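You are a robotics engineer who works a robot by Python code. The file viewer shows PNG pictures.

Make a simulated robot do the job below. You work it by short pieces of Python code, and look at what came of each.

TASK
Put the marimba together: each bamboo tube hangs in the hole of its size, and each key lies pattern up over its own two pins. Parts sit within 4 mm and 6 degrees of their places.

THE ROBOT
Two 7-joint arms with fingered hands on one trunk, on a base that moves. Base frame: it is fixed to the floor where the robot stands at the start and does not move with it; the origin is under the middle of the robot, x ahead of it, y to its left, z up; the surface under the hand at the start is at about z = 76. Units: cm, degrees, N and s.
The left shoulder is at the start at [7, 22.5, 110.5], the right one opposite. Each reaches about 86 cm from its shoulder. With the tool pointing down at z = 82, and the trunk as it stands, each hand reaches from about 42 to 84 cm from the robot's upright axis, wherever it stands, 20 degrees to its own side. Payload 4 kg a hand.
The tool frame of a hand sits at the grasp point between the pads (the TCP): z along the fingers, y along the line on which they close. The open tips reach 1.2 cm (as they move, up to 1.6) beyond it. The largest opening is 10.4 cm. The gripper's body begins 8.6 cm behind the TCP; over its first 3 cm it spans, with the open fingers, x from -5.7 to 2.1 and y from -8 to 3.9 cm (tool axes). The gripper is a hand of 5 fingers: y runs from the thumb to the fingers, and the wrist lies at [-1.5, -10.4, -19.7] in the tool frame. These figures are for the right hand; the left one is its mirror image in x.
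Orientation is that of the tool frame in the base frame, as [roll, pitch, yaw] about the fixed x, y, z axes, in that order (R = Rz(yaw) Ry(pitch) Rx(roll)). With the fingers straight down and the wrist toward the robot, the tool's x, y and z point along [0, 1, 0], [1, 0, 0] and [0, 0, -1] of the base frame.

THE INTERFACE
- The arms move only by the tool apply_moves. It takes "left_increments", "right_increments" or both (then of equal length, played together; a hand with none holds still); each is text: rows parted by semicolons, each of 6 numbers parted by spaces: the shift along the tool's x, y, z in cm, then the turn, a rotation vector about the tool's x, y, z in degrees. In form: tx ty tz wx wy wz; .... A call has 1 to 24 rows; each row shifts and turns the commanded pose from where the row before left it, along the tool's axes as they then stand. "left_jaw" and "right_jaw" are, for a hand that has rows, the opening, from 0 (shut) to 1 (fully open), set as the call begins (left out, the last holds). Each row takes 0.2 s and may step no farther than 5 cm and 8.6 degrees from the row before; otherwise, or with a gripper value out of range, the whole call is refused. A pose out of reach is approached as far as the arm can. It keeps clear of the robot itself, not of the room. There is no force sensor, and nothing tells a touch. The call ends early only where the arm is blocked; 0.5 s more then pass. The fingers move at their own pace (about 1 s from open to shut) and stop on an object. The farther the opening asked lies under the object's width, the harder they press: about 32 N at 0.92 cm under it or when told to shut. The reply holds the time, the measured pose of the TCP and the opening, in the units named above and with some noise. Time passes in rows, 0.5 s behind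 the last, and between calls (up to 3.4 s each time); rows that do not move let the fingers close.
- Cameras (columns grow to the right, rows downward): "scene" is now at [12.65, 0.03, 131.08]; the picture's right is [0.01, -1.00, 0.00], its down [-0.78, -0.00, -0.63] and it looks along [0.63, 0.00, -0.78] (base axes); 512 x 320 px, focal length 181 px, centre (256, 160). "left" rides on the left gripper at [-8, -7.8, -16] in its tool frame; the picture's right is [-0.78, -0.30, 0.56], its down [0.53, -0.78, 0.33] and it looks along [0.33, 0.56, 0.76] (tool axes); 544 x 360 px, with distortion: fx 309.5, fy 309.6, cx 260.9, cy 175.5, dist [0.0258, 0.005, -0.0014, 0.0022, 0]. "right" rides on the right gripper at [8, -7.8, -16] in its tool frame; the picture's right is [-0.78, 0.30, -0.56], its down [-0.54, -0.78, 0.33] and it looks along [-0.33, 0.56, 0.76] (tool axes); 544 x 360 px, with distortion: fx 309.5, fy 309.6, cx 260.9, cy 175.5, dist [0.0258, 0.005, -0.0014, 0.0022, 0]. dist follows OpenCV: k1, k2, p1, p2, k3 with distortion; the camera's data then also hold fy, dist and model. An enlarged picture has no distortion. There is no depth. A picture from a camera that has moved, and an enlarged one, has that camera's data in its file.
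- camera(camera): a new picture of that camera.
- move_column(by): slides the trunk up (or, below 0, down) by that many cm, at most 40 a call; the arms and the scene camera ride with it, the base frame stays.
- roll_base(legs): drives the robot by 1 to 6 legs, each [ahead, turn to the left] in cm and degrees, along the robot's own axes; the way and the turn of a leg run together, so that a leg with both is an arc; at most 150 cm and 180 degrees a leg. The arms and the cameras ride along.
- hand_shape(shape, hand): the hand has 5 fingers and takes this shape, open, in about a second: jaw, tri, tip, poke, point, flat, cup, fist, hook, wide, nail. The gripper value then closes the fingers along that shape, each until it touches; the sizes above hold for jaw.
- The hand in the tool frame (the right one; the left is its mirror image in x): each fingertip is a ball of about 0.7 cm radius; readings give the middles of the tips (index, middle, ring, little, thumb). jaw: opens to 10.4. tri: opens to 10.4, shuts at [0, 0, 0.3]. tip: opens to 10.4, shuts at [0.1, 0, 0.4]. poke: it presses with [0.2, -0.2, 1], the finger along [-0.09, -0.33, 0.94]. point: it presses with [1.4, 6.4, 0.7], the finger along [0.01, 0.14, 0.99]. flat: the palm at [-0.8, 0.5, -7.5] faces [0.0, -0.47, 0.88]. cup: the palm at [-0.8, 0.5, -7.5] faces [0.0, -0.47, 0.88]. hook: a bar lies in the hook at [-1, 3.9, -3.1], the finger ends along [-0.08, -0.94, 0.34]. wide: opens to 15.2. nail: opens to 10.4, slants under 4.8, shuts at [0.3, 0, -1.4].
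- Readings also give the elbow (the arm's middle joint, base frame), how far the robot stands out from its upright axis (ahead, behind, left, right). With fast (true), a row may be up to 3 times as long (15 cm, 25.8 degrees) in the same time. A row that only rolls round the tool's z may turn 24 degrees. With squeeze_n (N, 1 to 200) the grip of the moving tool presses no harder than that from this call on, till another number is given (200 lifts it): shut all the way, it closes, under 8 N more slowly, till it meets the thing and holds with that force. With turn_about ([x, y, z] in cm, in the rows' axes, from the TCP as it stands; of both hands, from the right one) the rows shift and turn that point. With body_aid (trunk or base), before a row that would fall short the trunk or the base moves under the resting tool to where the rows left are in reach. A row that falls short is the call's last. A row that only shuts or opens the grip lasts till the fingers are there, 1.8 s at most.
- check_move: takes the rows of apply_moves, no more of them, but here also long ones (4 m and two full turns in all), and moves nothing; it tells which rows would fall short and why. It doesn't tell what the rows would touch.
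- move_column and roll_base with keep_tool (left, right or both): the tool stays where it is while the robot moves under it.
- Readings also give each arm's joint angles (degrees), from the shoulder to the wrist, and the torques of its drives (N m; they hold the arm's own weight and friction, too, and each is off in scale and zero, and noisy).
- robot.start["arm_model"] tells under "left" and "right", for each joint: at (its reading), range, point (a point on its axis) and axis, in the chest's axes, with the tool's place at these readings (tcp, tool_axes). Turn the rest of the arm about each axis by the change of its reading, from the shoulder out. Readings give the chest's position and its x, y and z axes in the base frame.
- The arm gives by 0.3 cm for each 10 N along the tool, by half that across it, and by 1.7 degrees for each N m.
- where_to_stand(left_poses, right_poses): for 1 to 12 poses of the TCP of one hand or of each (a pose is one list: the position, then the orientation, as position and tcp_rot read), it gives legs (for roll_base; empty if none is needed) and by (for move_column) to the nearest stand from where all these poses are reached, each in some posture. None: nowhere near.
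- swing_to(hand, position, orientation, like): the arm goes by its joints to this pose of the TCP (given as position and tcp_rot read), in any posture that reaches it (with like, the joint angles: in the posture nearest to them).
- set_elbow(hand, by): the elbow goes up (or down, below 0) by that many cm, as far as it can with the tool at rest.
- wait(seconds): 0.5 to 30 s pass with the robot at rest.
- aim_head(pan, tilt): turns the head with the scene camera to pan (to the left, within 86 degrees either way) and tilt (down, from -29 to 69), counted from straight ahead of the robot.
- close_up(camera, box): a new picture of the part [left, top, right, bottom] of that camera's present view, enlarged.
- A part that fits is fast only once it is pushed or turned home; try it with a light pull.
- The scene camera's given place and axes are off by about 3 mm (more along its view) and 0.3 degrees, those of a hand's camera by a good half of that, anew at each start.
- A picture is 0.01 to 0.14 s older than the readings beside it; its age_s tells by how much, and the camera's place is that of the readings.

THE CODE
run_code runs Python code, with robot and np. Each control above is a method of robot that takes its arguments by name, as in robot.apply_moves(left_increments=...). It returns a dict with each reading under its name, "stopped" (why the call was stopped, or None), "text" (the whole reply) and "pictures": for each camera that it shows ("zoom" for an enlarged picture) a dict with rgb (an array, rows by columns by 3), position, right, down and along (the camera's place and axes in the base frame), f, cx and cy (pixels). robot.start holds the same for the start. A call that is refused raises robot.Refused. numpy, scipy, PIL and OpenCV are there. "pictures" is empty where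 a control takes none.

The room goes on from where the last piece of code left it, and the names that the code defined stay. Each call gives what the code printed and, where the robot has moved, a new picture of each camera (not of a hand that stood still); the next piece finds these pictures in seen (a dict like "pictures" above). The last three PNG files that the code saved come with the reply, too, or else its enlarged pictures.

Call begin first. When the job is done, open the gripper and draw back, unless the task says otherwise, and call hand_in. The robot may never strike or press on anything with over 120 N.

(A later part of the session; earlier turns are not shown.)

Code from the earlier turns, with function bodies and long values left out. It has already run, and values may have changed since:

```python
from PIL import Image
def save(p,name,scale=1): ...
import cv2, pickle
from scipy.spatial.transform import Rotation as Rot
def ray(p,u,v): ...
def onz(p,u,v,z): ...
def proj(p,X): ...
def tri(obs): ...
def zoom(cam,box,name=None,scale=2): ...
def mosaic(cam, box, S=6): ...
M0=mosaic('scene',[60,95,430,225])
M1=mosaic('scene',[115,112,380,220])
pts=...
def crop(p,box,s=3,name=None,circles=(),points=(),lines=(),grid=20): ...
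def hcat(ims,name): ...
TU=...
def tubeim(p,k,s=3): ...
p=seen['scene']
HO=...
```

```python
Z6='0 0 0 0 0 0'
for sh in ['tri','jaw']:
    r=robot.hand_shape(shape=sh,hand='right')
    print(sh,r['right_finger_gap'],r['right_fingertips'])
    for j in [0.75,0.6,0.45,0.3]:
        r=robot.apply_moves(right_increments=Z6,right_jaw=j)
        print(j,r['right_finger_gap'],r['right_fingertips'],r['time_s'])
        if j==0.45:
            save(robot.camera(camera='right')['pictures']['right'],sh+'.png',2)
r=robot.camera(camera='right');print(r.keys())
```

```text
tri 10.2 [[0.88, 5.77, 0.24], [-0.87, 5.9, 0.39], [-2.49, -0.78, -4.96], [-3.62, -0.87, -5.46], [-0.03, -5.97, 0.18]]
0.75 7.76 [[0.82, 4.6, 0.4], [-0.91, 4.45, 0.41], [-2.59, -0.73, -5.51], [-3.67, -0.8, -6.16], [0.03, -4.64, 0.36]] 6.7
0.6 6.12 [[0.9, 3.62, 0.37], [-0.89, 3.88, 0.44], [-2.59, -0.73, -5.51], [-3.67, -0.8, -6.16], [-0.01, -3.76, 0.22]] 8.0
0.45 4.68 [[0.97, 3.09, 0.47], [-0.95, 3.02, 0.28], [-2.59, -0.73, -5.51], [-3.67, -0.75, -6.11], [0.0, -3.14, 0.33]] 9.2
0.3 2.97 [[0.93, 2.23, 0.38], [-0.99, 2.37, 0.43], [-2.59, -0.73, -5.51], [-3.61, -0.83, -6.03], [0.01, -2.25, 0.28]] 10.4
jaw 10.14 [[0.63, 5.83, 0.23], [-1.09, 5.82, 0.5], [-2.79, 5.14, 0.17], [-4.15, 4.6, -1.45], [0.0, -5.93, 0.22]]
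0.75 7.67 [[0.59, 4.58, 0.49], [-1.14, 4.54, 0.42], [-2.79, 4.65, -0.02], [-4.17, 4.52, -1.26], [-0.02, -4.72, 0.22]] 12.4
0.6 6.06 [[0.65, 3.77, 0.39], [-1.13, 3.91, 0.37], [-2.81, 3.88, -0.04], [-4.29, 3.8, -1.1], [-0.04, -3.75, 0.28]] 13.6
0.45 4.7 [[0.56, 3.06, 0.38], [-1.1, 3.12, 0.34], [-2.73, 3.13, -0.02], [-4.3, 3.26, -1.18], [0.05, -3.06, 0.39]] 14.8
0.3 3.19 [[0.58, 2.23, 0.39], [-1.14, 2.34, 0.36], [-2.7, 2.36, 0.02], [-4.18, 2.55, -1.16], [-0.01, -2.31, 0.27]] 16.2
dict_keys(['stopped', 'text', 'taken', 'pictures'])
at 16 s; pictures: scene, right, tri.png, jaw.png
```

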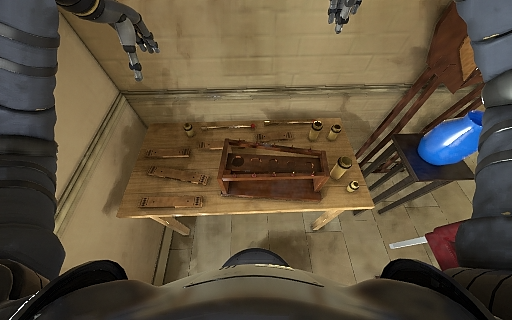

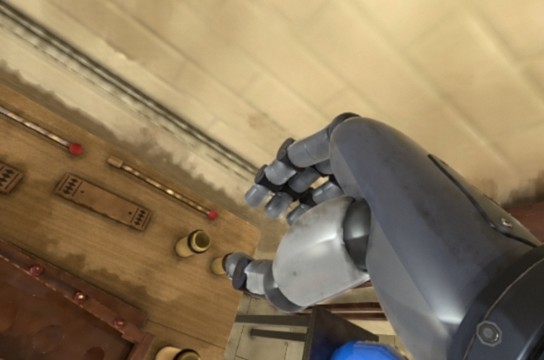

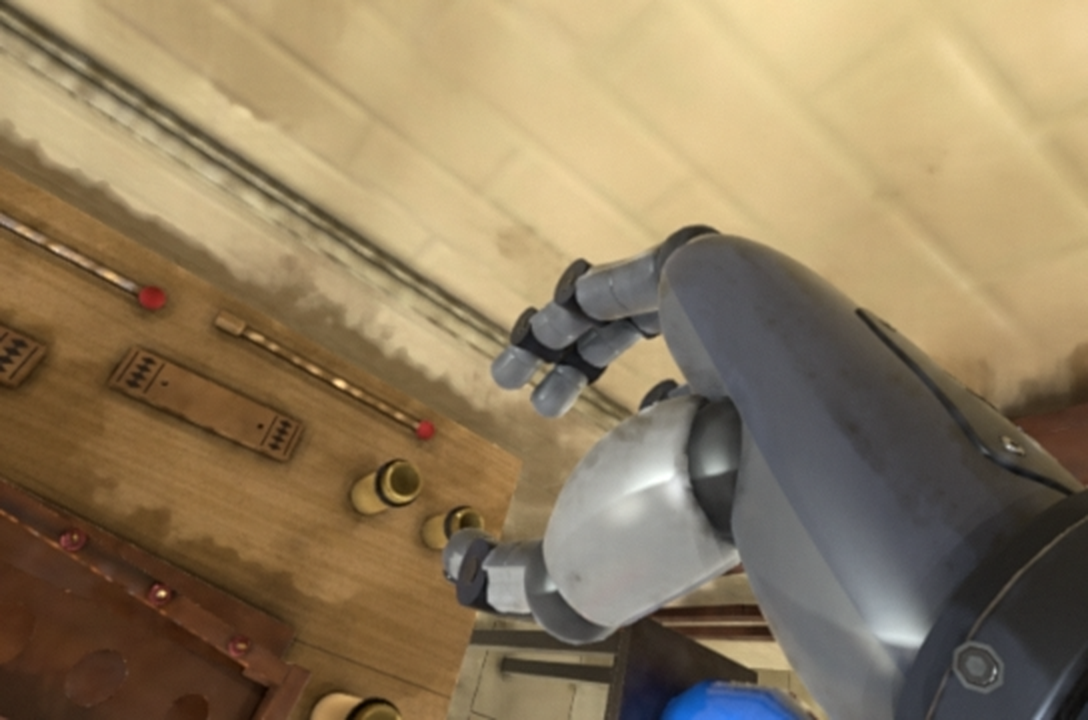

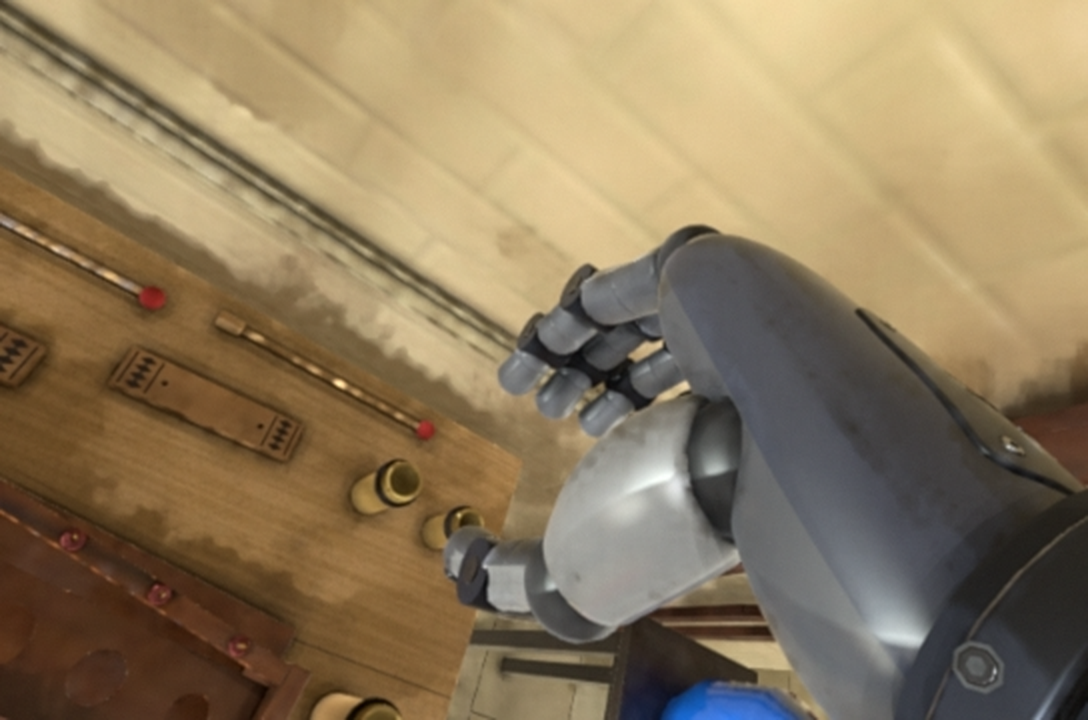

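```python
AM=robot.start['arm_model']
ST={}   # last readings
CMD={}  # commanded poses
def upd(r):
    for k,v in r.items():
        if k not in('pictures','text'): ST[k]=v
    return r
def Rrpy(rpy): return Rot.from_euler('xyz',rpy,degrees=True).as_matrix()
def Ry(yaw): return Rrpy([180,0,yaw])
def meas(h): return np.array(ST[h+'_position'],float),Rrpy(ST[h+'_tcp_rot'])
def fk(h,q,chest=None):
    m=AM[h];T=np.eye(4);P=[]
    for i in range(7):
        a=np.array(m['axis'][i]);a/=np.linalg.norm(a);p=np.array(m['point'][i])
        P.append(T[:3,:3]@p+T[:3,3])
        Rm=Rot.from_rotvec(a*np.radians(q[i]-m['at'][i])).as_matrix()
        A=np.eye(4);A[:3,:3]=Rm;A[:3,3]=p-Rm@p;T=T@A
    c=np.array(ST['chest position'] if chest is None else chest)
    return T[:3,:3]@np.array(m['tcp'])+T[:3,3]+c,T[:3,:3]@np.array(m['tool_axes']).T,np.array(P)+c
from scipy.optimize import least_squares
def ik(h,pos,Rm,chest=None,q0=None,w=0.002):
    q0=np.array(ST[h+'_joint angles'] if q0 is None else q0,float);rg=np.array(AM[h]['range'])
    def f(q):
        p,Rq,_=fk(h,q,chest)
        return np.r_[p-pos,np.degrees(Rot.from_matrix(Rq@Rm.T).as_rotvec())*0.5,w*(q-q0)]
    s=least_squares(f,np.clip(q0,rg[:,0]+2.1,rg[:,1]-2.1),bounds=(rg[:,0]+2,rg[:,1]-2))
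    return s.x,np.linalg.norm(s.fun[:6]),fk(h,s.x,chest)[2]
def rows_for(p0,R0,wps,step=3.0,astep=6.0):
    rows=[];p=np.array(p0,float);Rc=R0.copy()
    for (p1,R1) in wps:
        p1=np.array(p1,float)
        rv=Rot.from_matrix(Rc.T@R1).as_rotvec()
        n=int(max(1,np.ceil(np.linalg.norm(p1-p)/step-1e-6),np.ceil(np.degrees(np.linalg.norm(rv))/astep-1e-6)))
        d=(p1-p)/n;dR=Rot.from_rotvec(rv/n).as_matrix()
        for i in range(n):
            rows.append(np.r_[Rc.T@d,np.degrees(rv/n)]);p=p+d;Rc=Rc@dR
    return rows
def fmt(rows): return '; '.join(' '.join('%.4f'%x for x in r) for r in rows)
def sync(n=4):
    P={h:[] for h in('left','right')};Q={h:[] for h in('left','right')}
    for i in range(n):
        upd(robot.wait(seconds=0.5))
        for h in P: p,Rm=meas(h);P[h].append(p);Q[h].append(Rm)
    return {h:(np.mean(P[h],0),Rot.from_matrix(np.array(Q[h])).mean().as_matrix()) for h in P},{h:np.std(P[h],0) for h in P}
def show(h):
    print(h,'pos',ST[h+'_position'],'rot',ST[h+'_tcp_rot'],'gap',ST[h+'_finger_gap'],'elbow',ST[h+'_elbow'],'q',ST[h+'_joint angles'],'chest',ST['chest position'])
def go(h,pos=None,R=None,jaw=None,step=3.0,astep=6.0,via=(),quiet=False,**kw):
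    p0,R0=CMD[h]
    if R is None: R=R0
    elif np.isscalar(R): R=Ry(R)
    pos=p0 if pos is None else np.array(pos,float)
    wps=[(np.array(a,float),(Ry(b) if np.isscalar(b) else b)) for a,b in via]+[(pos,R)]
    rows=rows_for(p0,R0,wps,step,astep)
    for i in range(0,len(rows),24):
        a={h+'_increments':fmt(rows[i:i+24])}
        if jaw is not None: a[h+'_jaw']=float(jaw)
        r=upd(robot.apply_moves(**a,**kw))
        if r['stopped']:
            print('STOPPED',r['stopped']);print(r['text'][:600]);CMD[h]=meas(h);show(h);raise RuntimeError('stopped')
    CMD[h]=(pos,R)
    p,Rm=meas(h)
    if not quiet:
        print(h,'at',p,'err',p-pos,'rerr',np.degrees(Rot.from_matrix(Rm@R.T).as_rotvec()),'gap',ST[h+'_finger_gap'],'elbow',ST[h+'_elbow'],'q',ST[h+'_joint angles'],'chz',ST['chest position'][2])
    return r
def chk(h,wps):
    p0,R0=CMD[h]
    rows=rows_for(p0,R0,[(a,Ry(b) if np.isscalar(b) else b) for a,b in wps],100,45)
    print(robot.check_move(**{h+'_increments':fmt(rows)})['text'])
upd(robot.hand_shape(shape='tri',hand='right'));upd(robot.hand_shape(shape='tri',hand='left'))
m,s=sync(8);CMD.update(m);print(m,s)
for i in range(4):
    p=robot.camera(camera='right')['pictures']['right'];print(np.array(p['position']).tolist(),np.array(p['along']).tolist())
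for ch in ([0,0,110],[0,0,120],[8,0,120],[8,0,130]):
    print('chest',ch)
    for nm,h,pos,yaw in [('T1','right',[53.4,-39,88.4],90),('T1up','right',[53.4,-39,111],90),('h1up','right',[51.3,7.5,111],120),('h1','right',[51.3,7.5,92.7],120),('T3','right',[76.3,-42,84.4],80),('T5','right',[45.5,-44,81.4],90),('T4','left',[78.9,36.7,82.7],100),('h4','left',[50,-14.5,92.7],45),('kA','left',[39,38,77],90),('kD','left',[71,18.5,77],90),('kE','right',[76,-9,77],90),('p1','left',[51.5,7.6,95],-4),('p4','left',[50,-14.5,95],-4),('p5','right',[49.5,-22,95],176)]:
        q,e,P=ik(h,np.array(pos),Ry(yaw),ch);print(' ',nm,'%.2f'%e,q.round(0),'elbow',P[3].round(0))
```

```text
{'left': (array([ 55.39,  25.87, 131.1 ]), array([[ 0.,  1., -0.],
       [ 1., -0.,  0.],
       [-0., -0., -1.]])), 'right': (array([ 60.63, -18.69, 137.11]), array([[ 0.,  1., -0.],
       [ 1., -0.,  0.],
       [-0., -0., -1.]]))} {'left': array([0., 0., 0.]), 'right': array([0., 0., 0.])}
[52.84, -10.83, 153.07] [0.5572, -0.3317, -0.7612]
[52.84, -10.83, 153.07] [0.5572, -0.3317, -0.7612]
[52.84, -10.83, 153.07] [0.5572, -0.3317, -0.7612]
[52.84, -10.83, 153.07] [0.5572, -0.3317, -0.7612]
chest [0, 0, 110]
  T1 0.00 [  69.   78.  -70.  109. -115.   60. -144.] elbow [ 15. -54. 108.]
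  T1up 0.00 [  89.   66.  -50.   97. -104.   96. -155.] elbow [ 22. -52. 111.]
  h1up 0.00 [  97.    8.  -60.   91. -112.   97. -133.] elbow [ 40. -25. 115.]
  h1 0.00 [  77.   14.  -71.  103. -129.   85. -128.] elbow [ 39. -28. 103.]
  T3 0.00 [  75.   34.  -61.   36. -120.   56. -169.] elbow [ 35. -39. 104.]
  T5 0.00 [  69.   93.  -87.  116. -118.   41. -144.] elbow [  7. -56. 110.]
  T4 0.01 [ 74.  21. -41.  25.  40. -55.   8.] elbow [ 37.  33. 103.]
  h4 0.00 [ 64.  -1. -57.  94.  42. -90.  29.] elbow [37. 20. 97.]
  kA 0.00 [ 40.  96. -73. 130.  33. -39.  65.] elbow [  6.  56. 112.]
  kD 0.00 [ 54.  22. -46.  68.  30. -67.  31.] elbow [33. 34. 93.]
  kE 0.00 [  71.    8.  -73.   42. -136.   55. -140.] elbow [ 38. -25. 100.]
  p1 0.00 [  58.   19.  -30.   92.   81. -105.  -38.] elbow [35. 33. 95.]
  p4 0.00 [ 66.  -6. -45.  77.  69. -93. -28.] elbow [37. 18. 98.]
  p5 15.07 [ 136.   48. -145.  129. -102.   23. -170.] elbow [ 24. -46. 125.]
chest [0, 0, 120]
  T1 0.00 [  60.   76.  -76.  106. -126.   47. -138.] elbow [ 16. -54. 115.]
  T1up 0.00 [  80.   75.  -58.  106. -105.   80. -150.] elbow [ 17. -54. 119.]
  h1up 0.00 [  86.   12.  -66.  100. -121.   91. -130.] elbow [ 40. -27. 118.]
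  h1 0.00 [  67.   15.  -78.  101. -140.   77. -127.] elbow [ 37. -29. 108.]
  T3 0.50 [  76.   30.  -95.   26.  -91.   37. -170.] elbow [ 36. -37. 113.]
  T5 0.00 [  56.   86.  -89.  108. -137.   29. -129.] elbow [ 11. -55. 118.]
  T4 1.06 [ 71.  14. -39.   7.  43. -39.   0.] elbow [ 38.  30. 111.]
  h4 0.00 [ 54.   1. -63.  93.  35. -80.  27.] elbow [ 34.  21. 101.]
  kA 0.00 [ 17.  84. -62. 119.  13. -35.  77.] elbow [  9.  55. 115.]
  kD 0.00 [ 49.  18. -48.  56.  26. -53.  31.] elbow [ 32.  31. 100.]
  kE 0.05 [  67.   -6.  -72.    9. -131.   36. -153.] elbow [ 37. -17. 108.]
  p1 0.00 [ 48.  22. -35.  92.  77. -95. -46.] elbow [ 31.  34. 101.]
  p4 0.00 [ 57.  -3. -50.  76.  65. -84. -34.] elbow [ 35.  19. 103.]
  p5 12.45 [ 120.   48. -145.  123. -115.   17. -170.] elbow [ 28. -46. 130.]
chest [8, 0, 120]
  T1 0.00 [  63.   88.  -86.  120. -133.   43. -128.] elbow [ 18. -55. 119.]
  T1up 0.00 [  86.   89.  -65.  121.  -99.   77. -147.] elbow [ 18. -55. 121.]
  h1up 0.00 [  86.   11.  -66.  114. -119.   99. -117.] elbow [ 48. -27. 119.]
  h1 0.00 [  65.   16.  -81.  116. -144.   86. -116.] elbow [ 44. -30. 107.]
  T3 0.00 [  59.   49.  -65.   63. -126.   49. -151.] elbow [ 35. -46. 109.]
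  T5 0.00 [  65.   97. -106.  119. -153.   25. -117.] elbow [ 13. -55. 120.]
  T4 0.00 [ 50.  33. -39.  58.  36. -57.  23.] elbow [ 37.  40. 103.]
  h4 0.00 [ 51.   3. -68. 107.  30. -88.  38.] elbow [ 41.  22. 100.]
  kA 0.00 [ 24.  93. -84. 128. -12. -35. 100.] elbow [ 15.  56. 120.]
  kD 0.00 [ 38.  28. -48.  81.  22. -62.  41.] elbow [34. 37. 97.]
  kE 0.00 [  58.   17.  -76.   62. -149.   55. -124.] elbow [ 43. -30. 103.]
  p1 0.00 [ 41.  29. -36. 111.  79. -94. -35.] elbow [36. 38. 99.]
  p4 0.00 [ 53.   1. -56.  95.  63. -84. -20.] elbow [ 42.  22. 101.]
  p5 10.65 [ 123.   54. -145.  134. -115.   25. -170.] elbow [ 33. -48. 130.]
chest [8, 0, 130]
  T1 0.00 [  47.   80.  -85.  110. -152.   34. -115.] elbow [ 21. -55. 125.]
  T1up 0.00 [  78.   92.  -77.  125. -111.   60. -142.] elbow [ 16. -56. 130.]
  h1up 0.00 [  74.   14.  -74.  118. -133.   93. -116.] elbow [ 46. -29. 122.]
  h1 0.00 [  55.   17.  -87.  109. -157.   76. -117.] elbow [ 41. -30. 111.]
  T3 0.00 [  53.   40.  -66.   48. -126.   36. -155.] elbow [ 37. -42. 115.]
  T5 0.01 [ -25.   75.  -20.  105. -162.   23. -121.] elbow [ 13. -54. 121.]
  T4 0.00 [ 48.  26. -41.  39.  36. -41.  18.] elbow [ 38.  36. 111.]
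  h4 0.00 [ 41.   5. -72. 100.  21. -75.  35.] elbow [ 37.  24. 106.]
  kA 0.00 [-39.  36.   7. 111.  26. -35.  12.] elbow [ -0.  42. 108.]
  kD 0.00 [ 34.  22. -49.  64.  16. -46.  40.] elbow [ 34.  33. 105.]
  kE 0.00 [  53.    7.  -78.   39. -152.   38. -125.] elbow [ 41. -25. 110.]
  p1 0.00 [ 33.  31. -42. 106.  73. -82. -45.] elbow [ 32.  39. 107.]
  p4 0.00 [ 45.   4. -61.  89.  59. -74. -28.] elbow [ 39.  23. 107.]
  p5 8.26 [ 105.   53. -145.  124. -129.   15. -170.] elbow [ 35. -48. 134.]
at 28 s; pictures: scene, right
```

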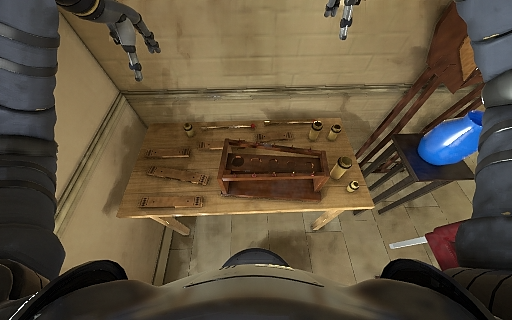

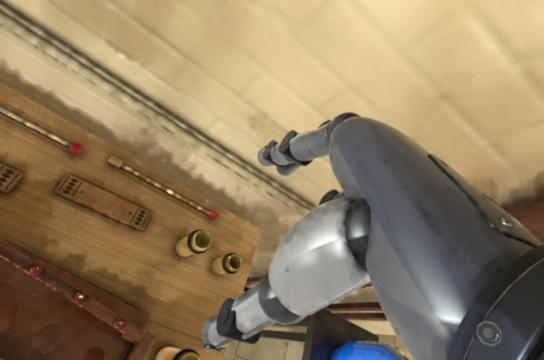

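```python
q0=[70,45,-45,100,60,-90,40]
q,e,P=ik('right',np.array([52,-28,125]),Ry(90),q0=q0);print(q,e,P[3])
try:
    r=upd(robot.swing_to(hand='right',position=[52,-28,125],orientation=[180,0,90],like=[float(x) for x in q]))
    print(r['text']);CMD['right']=(np.array([52,-28,125.]),Ry(90))
except robot.Refused as ex: print('refused',ex)
```

```text
[ 66.15  59.24 -42.2  118.06  62.42 -94.8   45.22] 0.00032700250834420957 [ 24.13 -50.24 129.51]
time_s: 35.3
left_position: [55.43, 25.86, 131.11]
left_tcp_rot: [-179.9, 0.0, 89.9]
left_finger_gap: 10.21
left_shape: tri
left_fingertips: [[-0.78, 5.8, 0.32], [0.86, 5.89, 0.41], [2.51, -0.76, -5.56], [3.71, -0.8, -6.17], [0.02, -6.09, 0.14]]
left_joint angles: [68.5, 40.6, -29.2, 107.4, 52.8, -111.7, 36.2]
left_joint torques: [16.47, 3.65, 5.62, 1.27, -0.57, 0.66, -0.18]
left_elbow: [32.0, 43.05, 127.45]
right_position: [52.09, -27.98, 125.0]
right_tcp_rot: [-179.9, -0.2, 89.8]
right_finger_gap: 9.74
right_shape: tri
right_fingertips: [[0.86, 5.68, 0.34], [-0.88, 5.91, 0.37], [-2.56, -0.78, -5.53], [-3.69, -0.91, -6.21], [-0.01, -6.05, 0.14]]
right_joint angles: [64.9, 58.9, -41.1, 118.0, 61.8, -95.0, 45.1]
right_joint torques: [8.7, 4.57, 9.14, -0.54, -0.36, 0.63, -0.31]
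right_elbow: [24.06, -50.32, 129.41]
trunk travel left (down, up): [-85.0, 9.0]
robot x, y, heading: [0.46, -0.08, 0.0]
stands out: [63.0, 27.0, 51.3, 58.1]
chest position: [0.04, -0.06, 135.68]
chest axes: [[1.0, 0.0, -0.0004], [0.0, 1.0, 0.0], [0.0004, 0.0, 1.0]]
head pan, tilt: [0.1, 57.9]
at 36 s; pictures: scene, right
```

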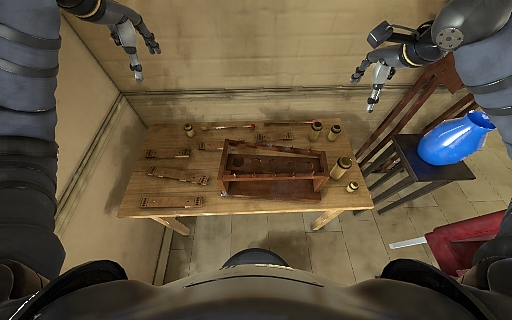

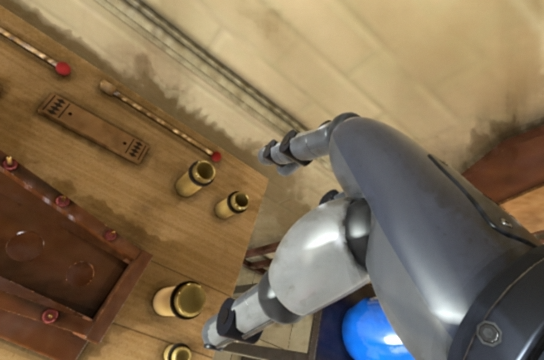

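```python
upd(robot.aim_head(pan=35,tilt=62));PL=robot.camera(camera='scene')['pictures']['scene'];crop(PL,[0,0,512,320],2.5,'l',grid=20)
upd(robot.aim_head(pan=0,tilt=60))
A=mosaic('scene',[60,50,200,290],3);crop(A,[0,0,420,720],1.5,'l2',grid=40);
```

```text
at 44 s; pictures: scene, l.png, l2.png
```

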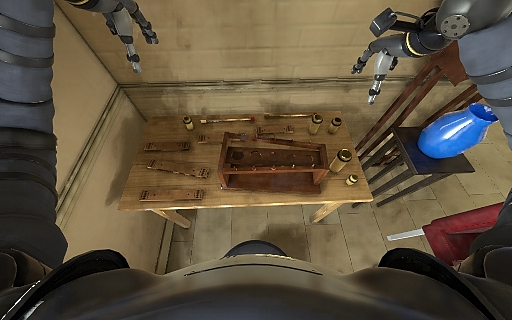

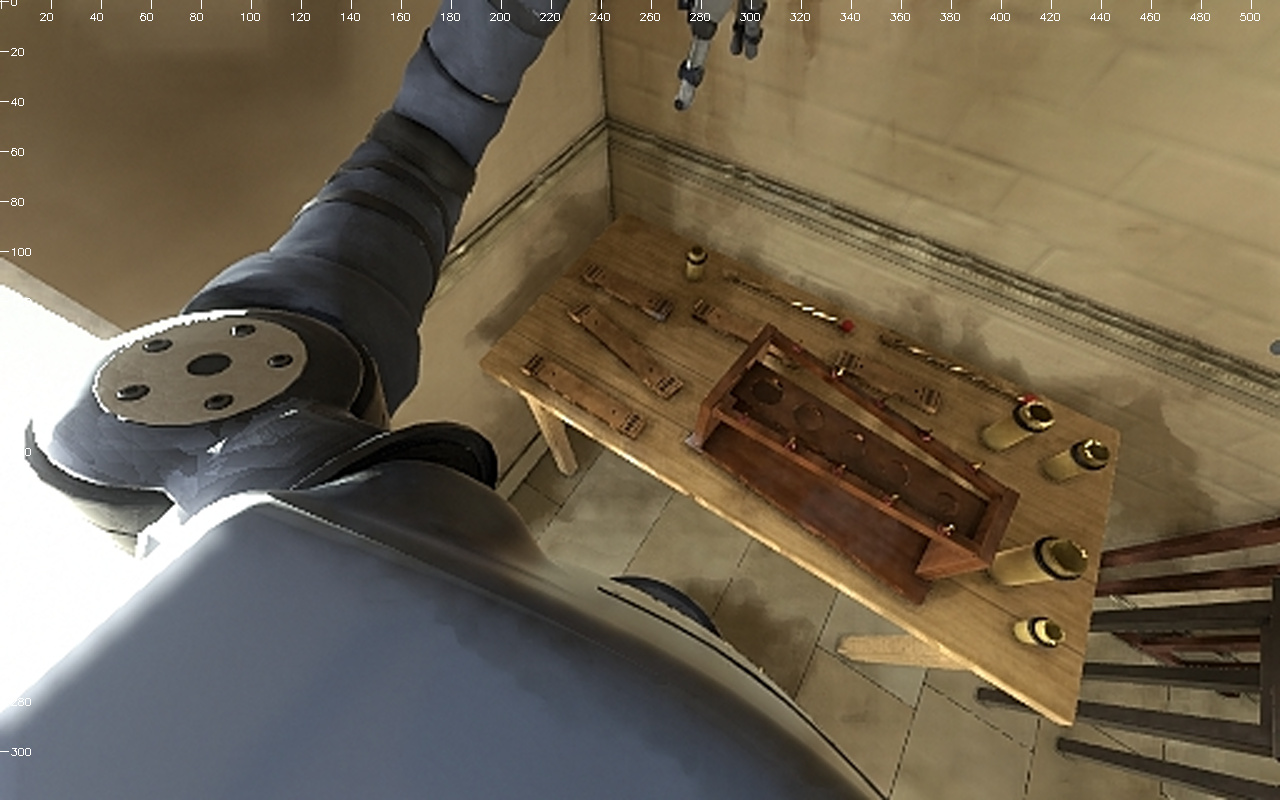

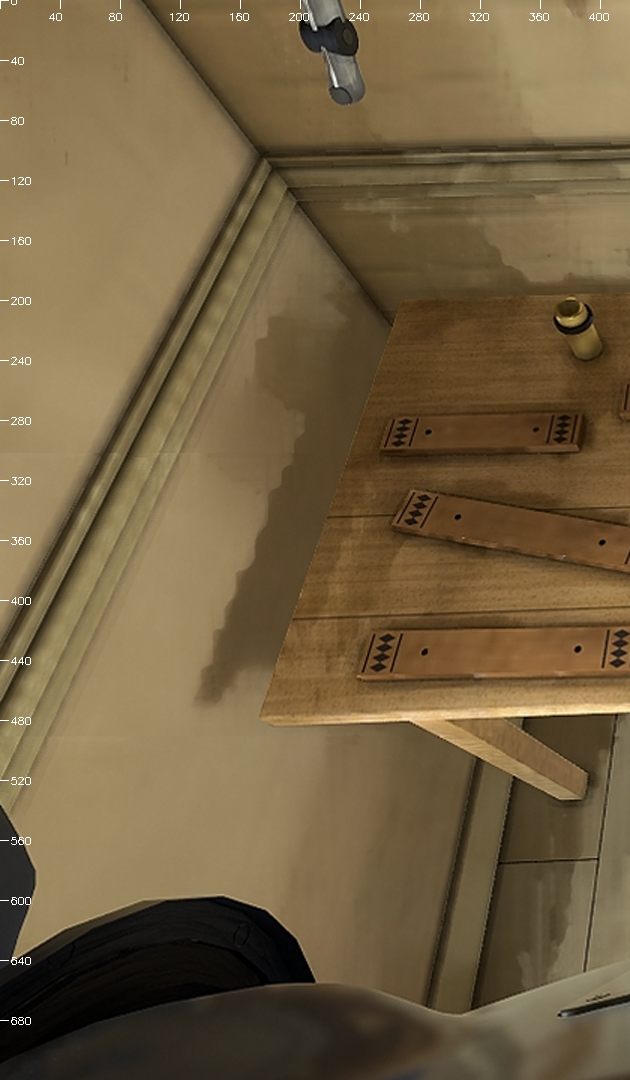

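```python
for uv in [(342,520),(315,660)]: print('left wall foot',onz(A,*uv,0))
print(tri([(A,174,102),(PL,242,47)]))
print(tri([(PL,242,47),(M0 if False else robot.start['pictures']['scene'],97,72)]))
r=upd(robot.move_column(by=-8));show('left');show('right')
r=upd(robot.roll_base(legs=[[7,0]]));print(r['text'])
for h in('left','right'): CMD[h]=meas(h)
```

```text
left wall foot [41.32 67.41  0.  ]
left wall foot [ 8.5  66.56  0.  ]
(array([92.05, 70.83, 93.98]), array([0.15, 0.15]))
(array([93.24, 71.4 , 93.14]), array([0.35, 0.35]))
left pos [55.35, 25.66, 123.21] rot [-180.0, 0.0, 89.9] gap 10.21 elbow [31.63, 43.54, 119.91] q [68.8, 40.6, -29.4, 107.3, 52.9, -111.8, 36.3] chest [0.03, 0.08, 127.5]
right pos [52.01, -27.93, 117.11] rot [180.0, -0.1, 89.9] gap 9.74 elbow [24.15, -50.32, 121.34] q [65.6, 59.1, -41.6, 118.0, 62.2, -94.9, 45.1] chest [0.03, 0.08, 127.5]
time_s: 49.9
left_position: [62.8, 25.67, 122.91]
left_tcp_rot: [-179.7, 0.0, 90.1]
left_finger_gap: 10.21
left_shape: tri
left_fingertips: [[-0.78, 5.8, 0.32], [0.86, 5.89, 0.41], [2.51, -0.76, -5.56], [3.71, -0.8, -6.17], [0.02, -6.09, 0.14]]
left_joint angles: [68.7, 40.6, -29.4, 107.2, 52.9, -111.8, 36.2]
left_joint torques: [16.73, 3.79, 6.04, 1.53, -0.46, 0.58, -0.19]
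left_elbow: [38.37, 43.07, 119.89]
right_position: [59.44, -27.9, 116.66]
right_tcp_rot: [-179.7, -0.1, 89.9]
right_finger_gap: 9.74
right_shape: tri
right_fingertips: [[0.86, 5.68, 0.34], [-0.88, 5.91, 0.37], [-2.56, -0.78, -5.53], [-3.69, -0.91, -6.21], [-0.01, -6.05, 0.14]]
right_joint angles: [65.5, 59.1, -41.6, 117.9, 62.1, -94.9, 45.0]
right_joint torques: [9.37, 4.14, 9.41, 0.08, -0.19, 0.46, -0.19]
right_elbow: [30.97, -49.92, 121.46]
trunk travel left (down, up): [-77.1, 16.9]
robot x, y, heading: [6.89, -0.33, -0.0]
stands out: [63.4, 27.0, 51.3, 58.1]
chest position: [7.39, -0.08, 127.46]
chest axes: [[1.0, 0.0001, -0.0035], [-0.0001, 1.0, 0.0], [0.0035, 0.0, 1.0]]
head pan, tilt: [0.0, 59.9]
at 50 s; pictures: scene, right, left
```

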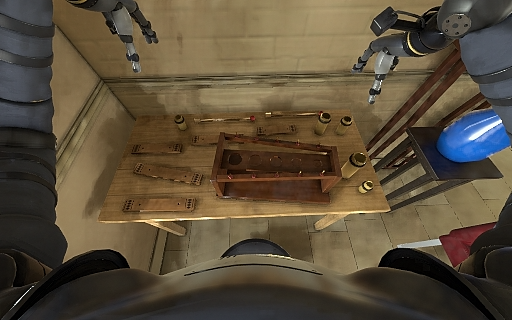

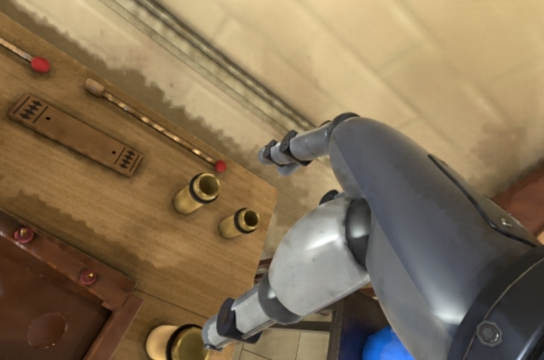

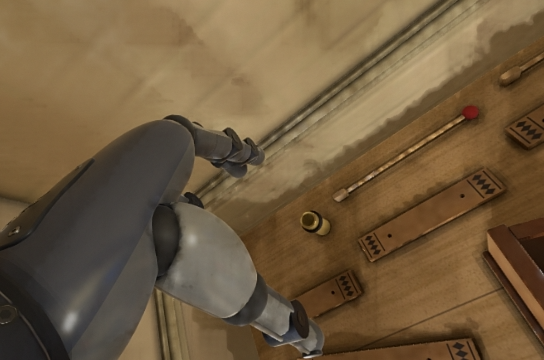

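```python
upd(robot.wait(seconds=2))
for h in('left','right'): CMD[h]=meas(h);show(h)
print(ST['chest position'],ST['chest axes'])
def camtool(h,p):
    t,Rm=meas(h)
    Rc=np.array([p['right'],p['down'],p['along']]).T
    return Rm.T@(np.array(p['position'])-t),Rot.from_matrix(Rm.T@Rc).as_rotvec(degrees=True)
def snap(cam):
    p=robot.camera(camera=cam)['pictures'][cam];p['cam']=cam
    return p
print(camtool('right',snap('right')))
SV=[]
go('right',[52,-18,113],130,jaw=0.6);upd(robot.wait(seconds=1));p=snap('right');print(camtool('right',p));SV.append(p)
```

```text
left pos [62.38, 25.7, 123.14] rot [-179.9, 0.0, 90.0] gap 10.21 elbow [38.35, 43.49, 119.8] q [68.7, 40.6, -29.4, 107.3, 52.9, -111.7, 36.3] chest [6.91, -0.09, 127.55]
right pos [59.0, -27.96, 116.91] rot [180.0, -0.1, 90.0] gap 9.74 elbow [30.94, -50.35, 121.47] q [65.5, 59.1, -41.7, 118.0, 62.1, -94.8, 45.1] chest [6.91, -0.09, 127.55]
[6.91, -0.09, 127.55] [[1.0, 0.0001, -0.0002], [-0.0001, 1.0, 0.0], [0.0002, 0.0, 1.0]]
(array([  7.94,  -7.74, -16.17]), array([-38.66,  38.41, 143.66]))
right at [ 51.82 -17.96 112.97] err [-0.18  0.04 -0.03] rerr [ 0.14 -0.01 -0.2 ] gap 6.22 elbow [30.38, -50.03, 118.92] q [57.8, 57.9, -41.0, 128.7, 75.5, -81.9, 21.3] chz 127.55
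(array([  8.14,  -7.9 , -15.95]), array([-38.69,  38.36, 143.54]))
at 58 s; pictures: scene, right
```

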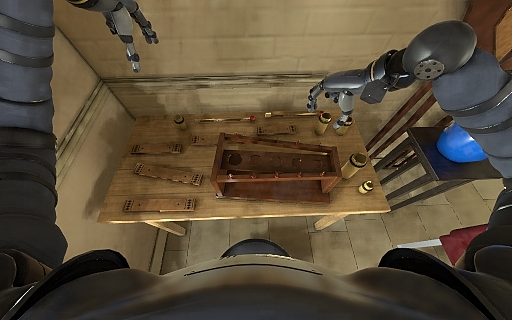

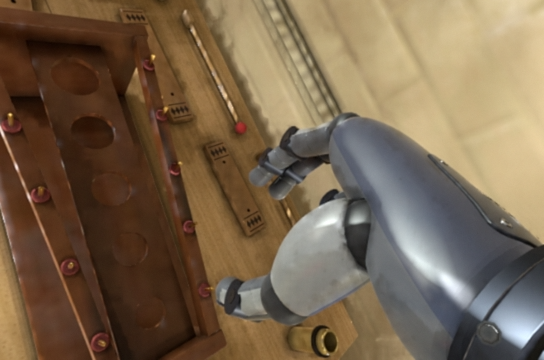

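```python
CT={'left':[],'right':[]}
def hmos(cam,box=None,S=3):
    if box is None: box=[0,0,350,360] if cam=='right' else [194,0,544,360]
    p=mosaic(cam,box,S);p['cam']=cam
    if cam!='scene': CT[cam].append(camtool(cam,p))
    return p
SV=[hmos('right')];save(SV[0],'s0.png')
go('right',[55,-28,110],165);upd(robot.wait(seconds=1));SV.append(hmos('right'));save(SV[1],'s1.png')
go('right',[58,-12,112],95);upd(robot.wait(seconds=1));SV.append(hmos('right'));save(SV[2],'s2.png')
```

```text
right at [ 54.96 -27.9  110.16] err [-0.04  0.1   0.16] rerr [ 0.37  0.21 -0.1 ] gap 6.22 elbow [27.44, -51.36, 118.8] q [51.4, 63.0, -35.9, 103.2, 103.0, -83.8, -41.6] chz 127.55
right at [ 58.01 -12.06 112.02] err [ 0.01 -0.06  0.02] rerr [-0.22  0.18 -0.3 ] gap 6.22 elbow [39.93, -40.56, 117.52] q [66.4, 36.1, -53.7, 121.0, 47.8, -102.6, 59.5] chz 127.5
at 64 s; pictures: scene, right, s0.png, s1.png, s2.png
```

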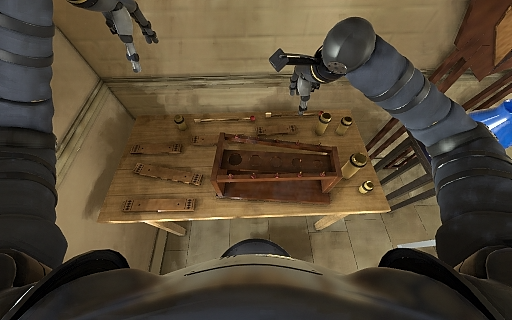

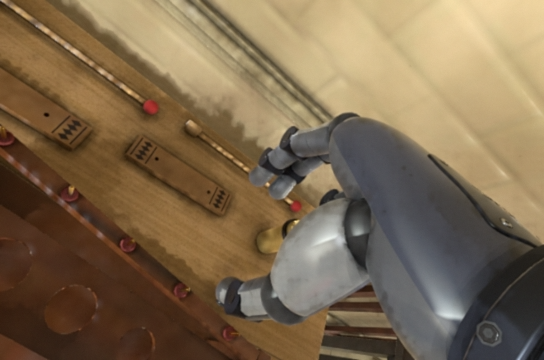

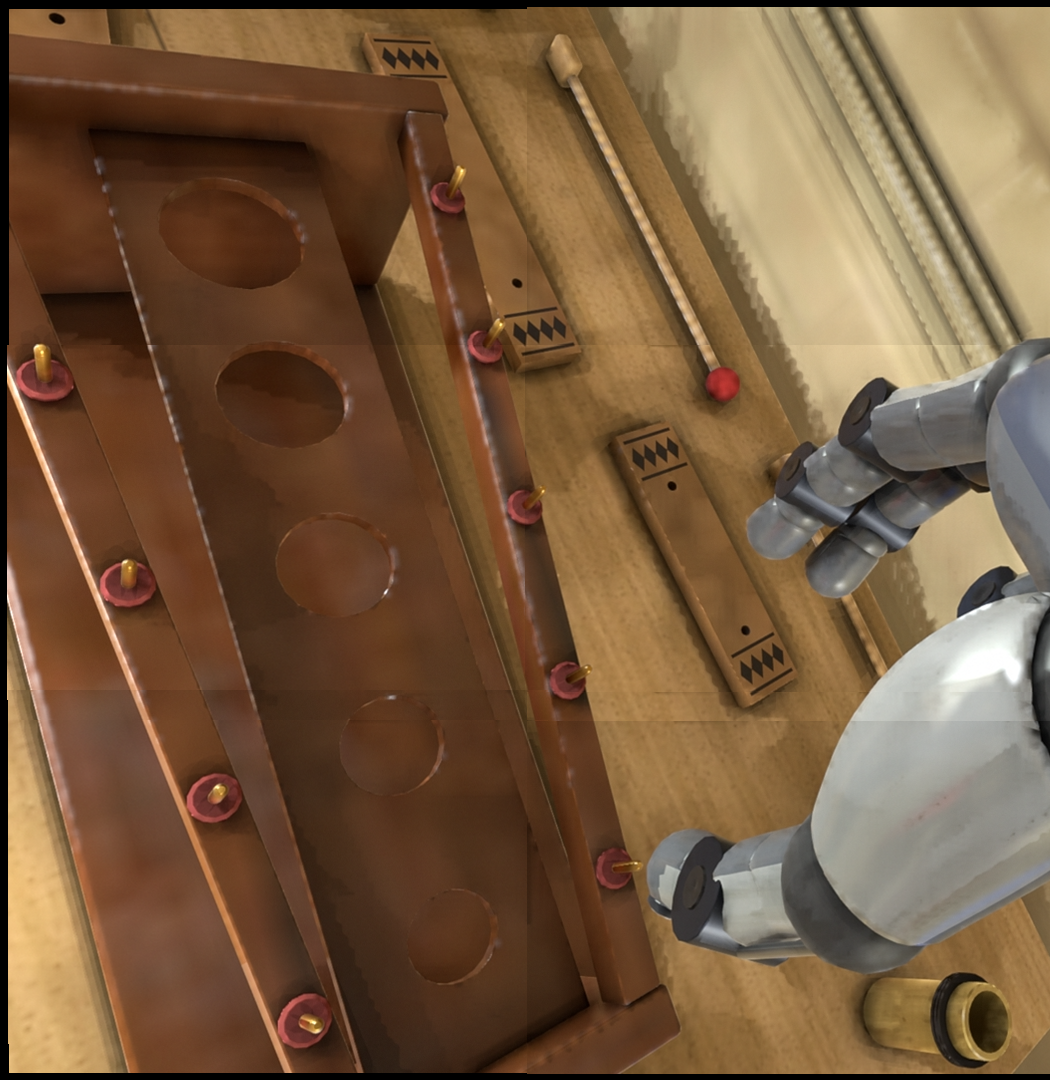

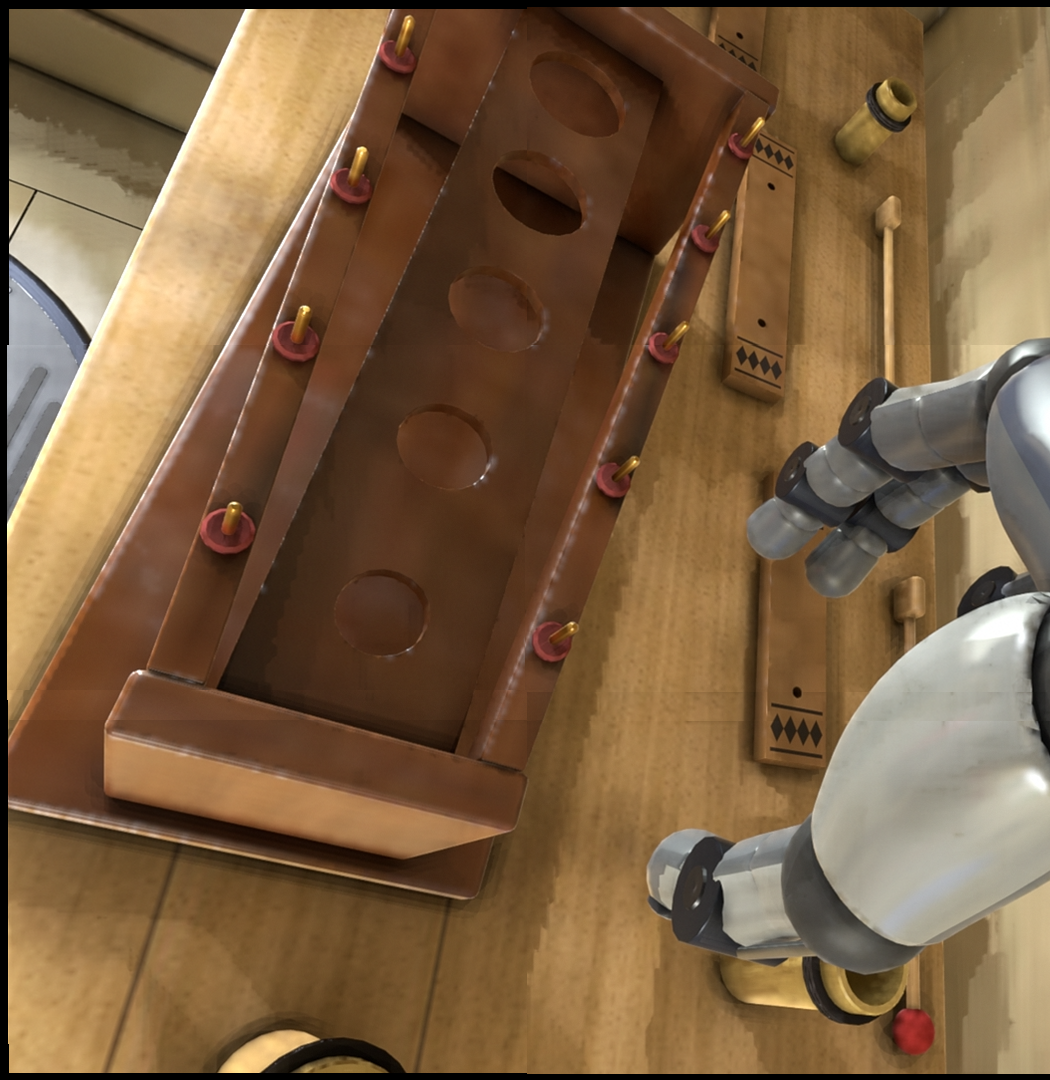

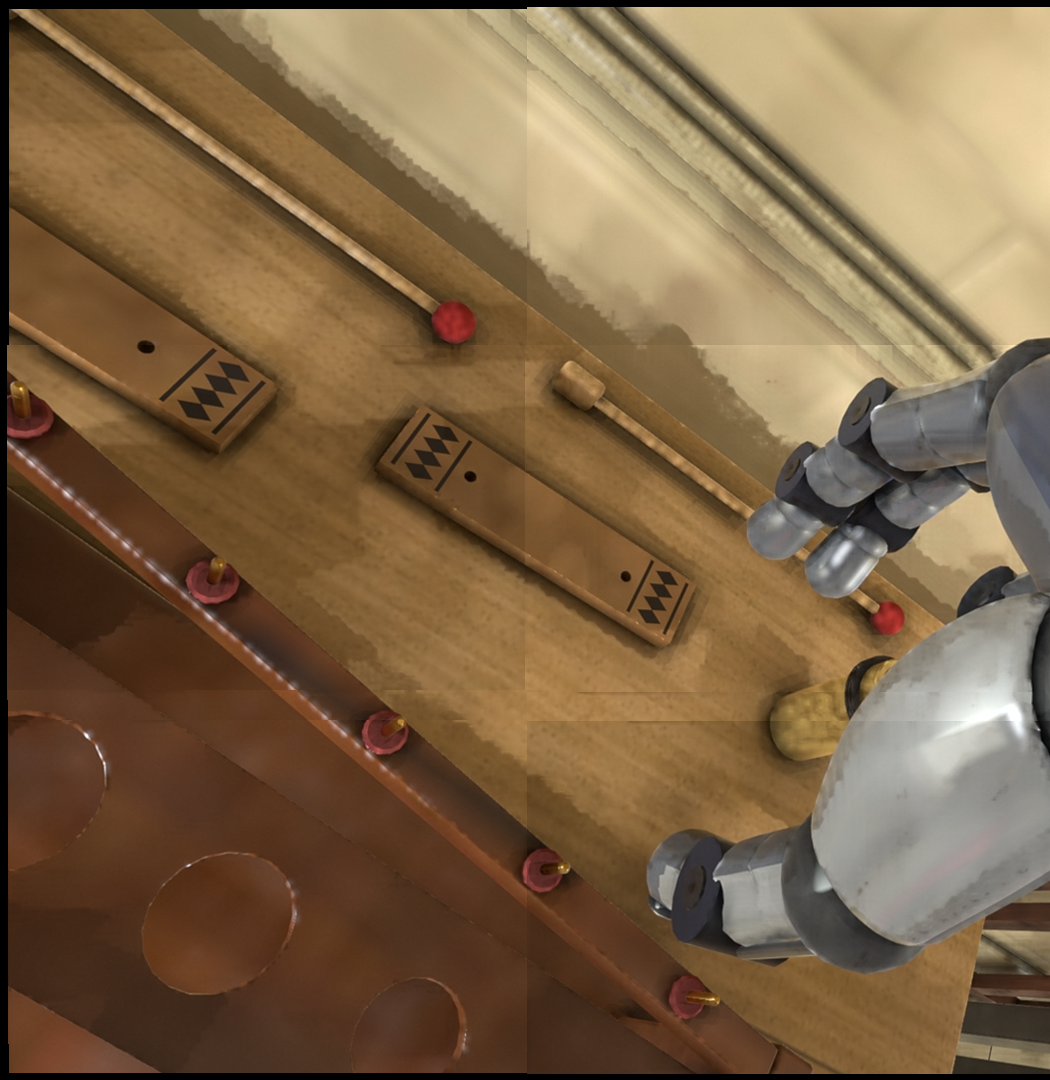

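```python
go('right',[60,-3,116],140);upd(robot.wait(seconds=1));SV.append(hmos('right'))
go('right',[56,-30,122],120,via=[([58,-20,120],130)]);upd(robot.wait(seconds=1));SV.append(hmos('right'))
go('right',[52,-36,120],110);
go('left',[54,14,114],50,jaw=0.6);upd(robot.wait(seconds=1));SV.append(hmos('left'));save(SV[-1],'s0.png')
go('left',[55,6,110],5);upd(robot.wait(seconds=1));SV.append(hmos('left'));save(SV[-1],'s1.png')
go('left',[62,20,112],85);upd(robot.wait(seconds=1));SV.append(hmos('left'))
go('left',[56,36,112],70);upd(robot.wait(seconds=1));SV.append(hmos('left'));save(SV[-1],'s2.png')
```

```text
right at [ 60.14  -2.87 116.27] err [0.14 0.13 0.27] rerr [ 0.05  0.22 -0.2 ] gap 6.22 elbow [43.4, -35.59, 119.42] q [72.2, 26.2, -51.1, 103.6, 68.6, -87.5, 16.0] chz 127.5
right at [ 56.19 -30.06 122.16] err [ 0.19 -0.06  0.16] rerr [-0.24  0.21  0.1 ] gap 6.22 elbow [28.72, -51.59, 122.74] q [66.6, 64.4, -32.1, 111.3, 86.0, -91.4, 10.2] chz 127.26
right at [ 51.98 -35.99 120.03] err [-0.02  0.01  0.03] rerr [-0.28 -0.1  -0.  ] gap 6.22 elbow [18.49, -55.26, 126.27] q [54.5, 84.1, -28.0, 118.3, 91.2, -79.1, 13.3] chz 127.59
left at [ 53.84  14.18 114.03] err [-0.16  0.18  0.03] rerr [ 0.09 -0.21 -0.1 ] gap 6.2 elbow [35.57, 44.29, 115.45] q [56.6, 43.4, -36.1, 124.4, 68.3, -93.0, 21.7] chz 127.6
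left at [ 55.13   6.06 110.03] err [0.13 0.06 0.03] rerr [0.38 0.23 0.2 ] gap 6.2 elbow [39.63, 37.77, 113.41] q [58.5, 29.8, -43.2, 104.9, 83.7, -89.7, -23.0] chz 127.6
left at [ 61.89  20.23 111.97] err [-0.11  0.23 -0.03] rerr [-0.07  0.31 -0.  ] gap 6.2 elbow [36.19, 43.42, 115.09] q [56.9, 41.9, -39.1, 114.6, 47.9, -97.9, 42.2] chz 127.6
left at [ 56.    35.97 111.96] err [ 0.   -0.03 -0.04] rerr [ 0.12 -0.26  0.1 ] gap 6.2 elbow [20.68, 54.19, 121.02] q [33.4, 74.7, -17.4, 115.1, 78.2, -74.0, 10.5] chz 127.47
at 85 s; pictures: scene, right, left, s0.png, s1.png, s2.png
```

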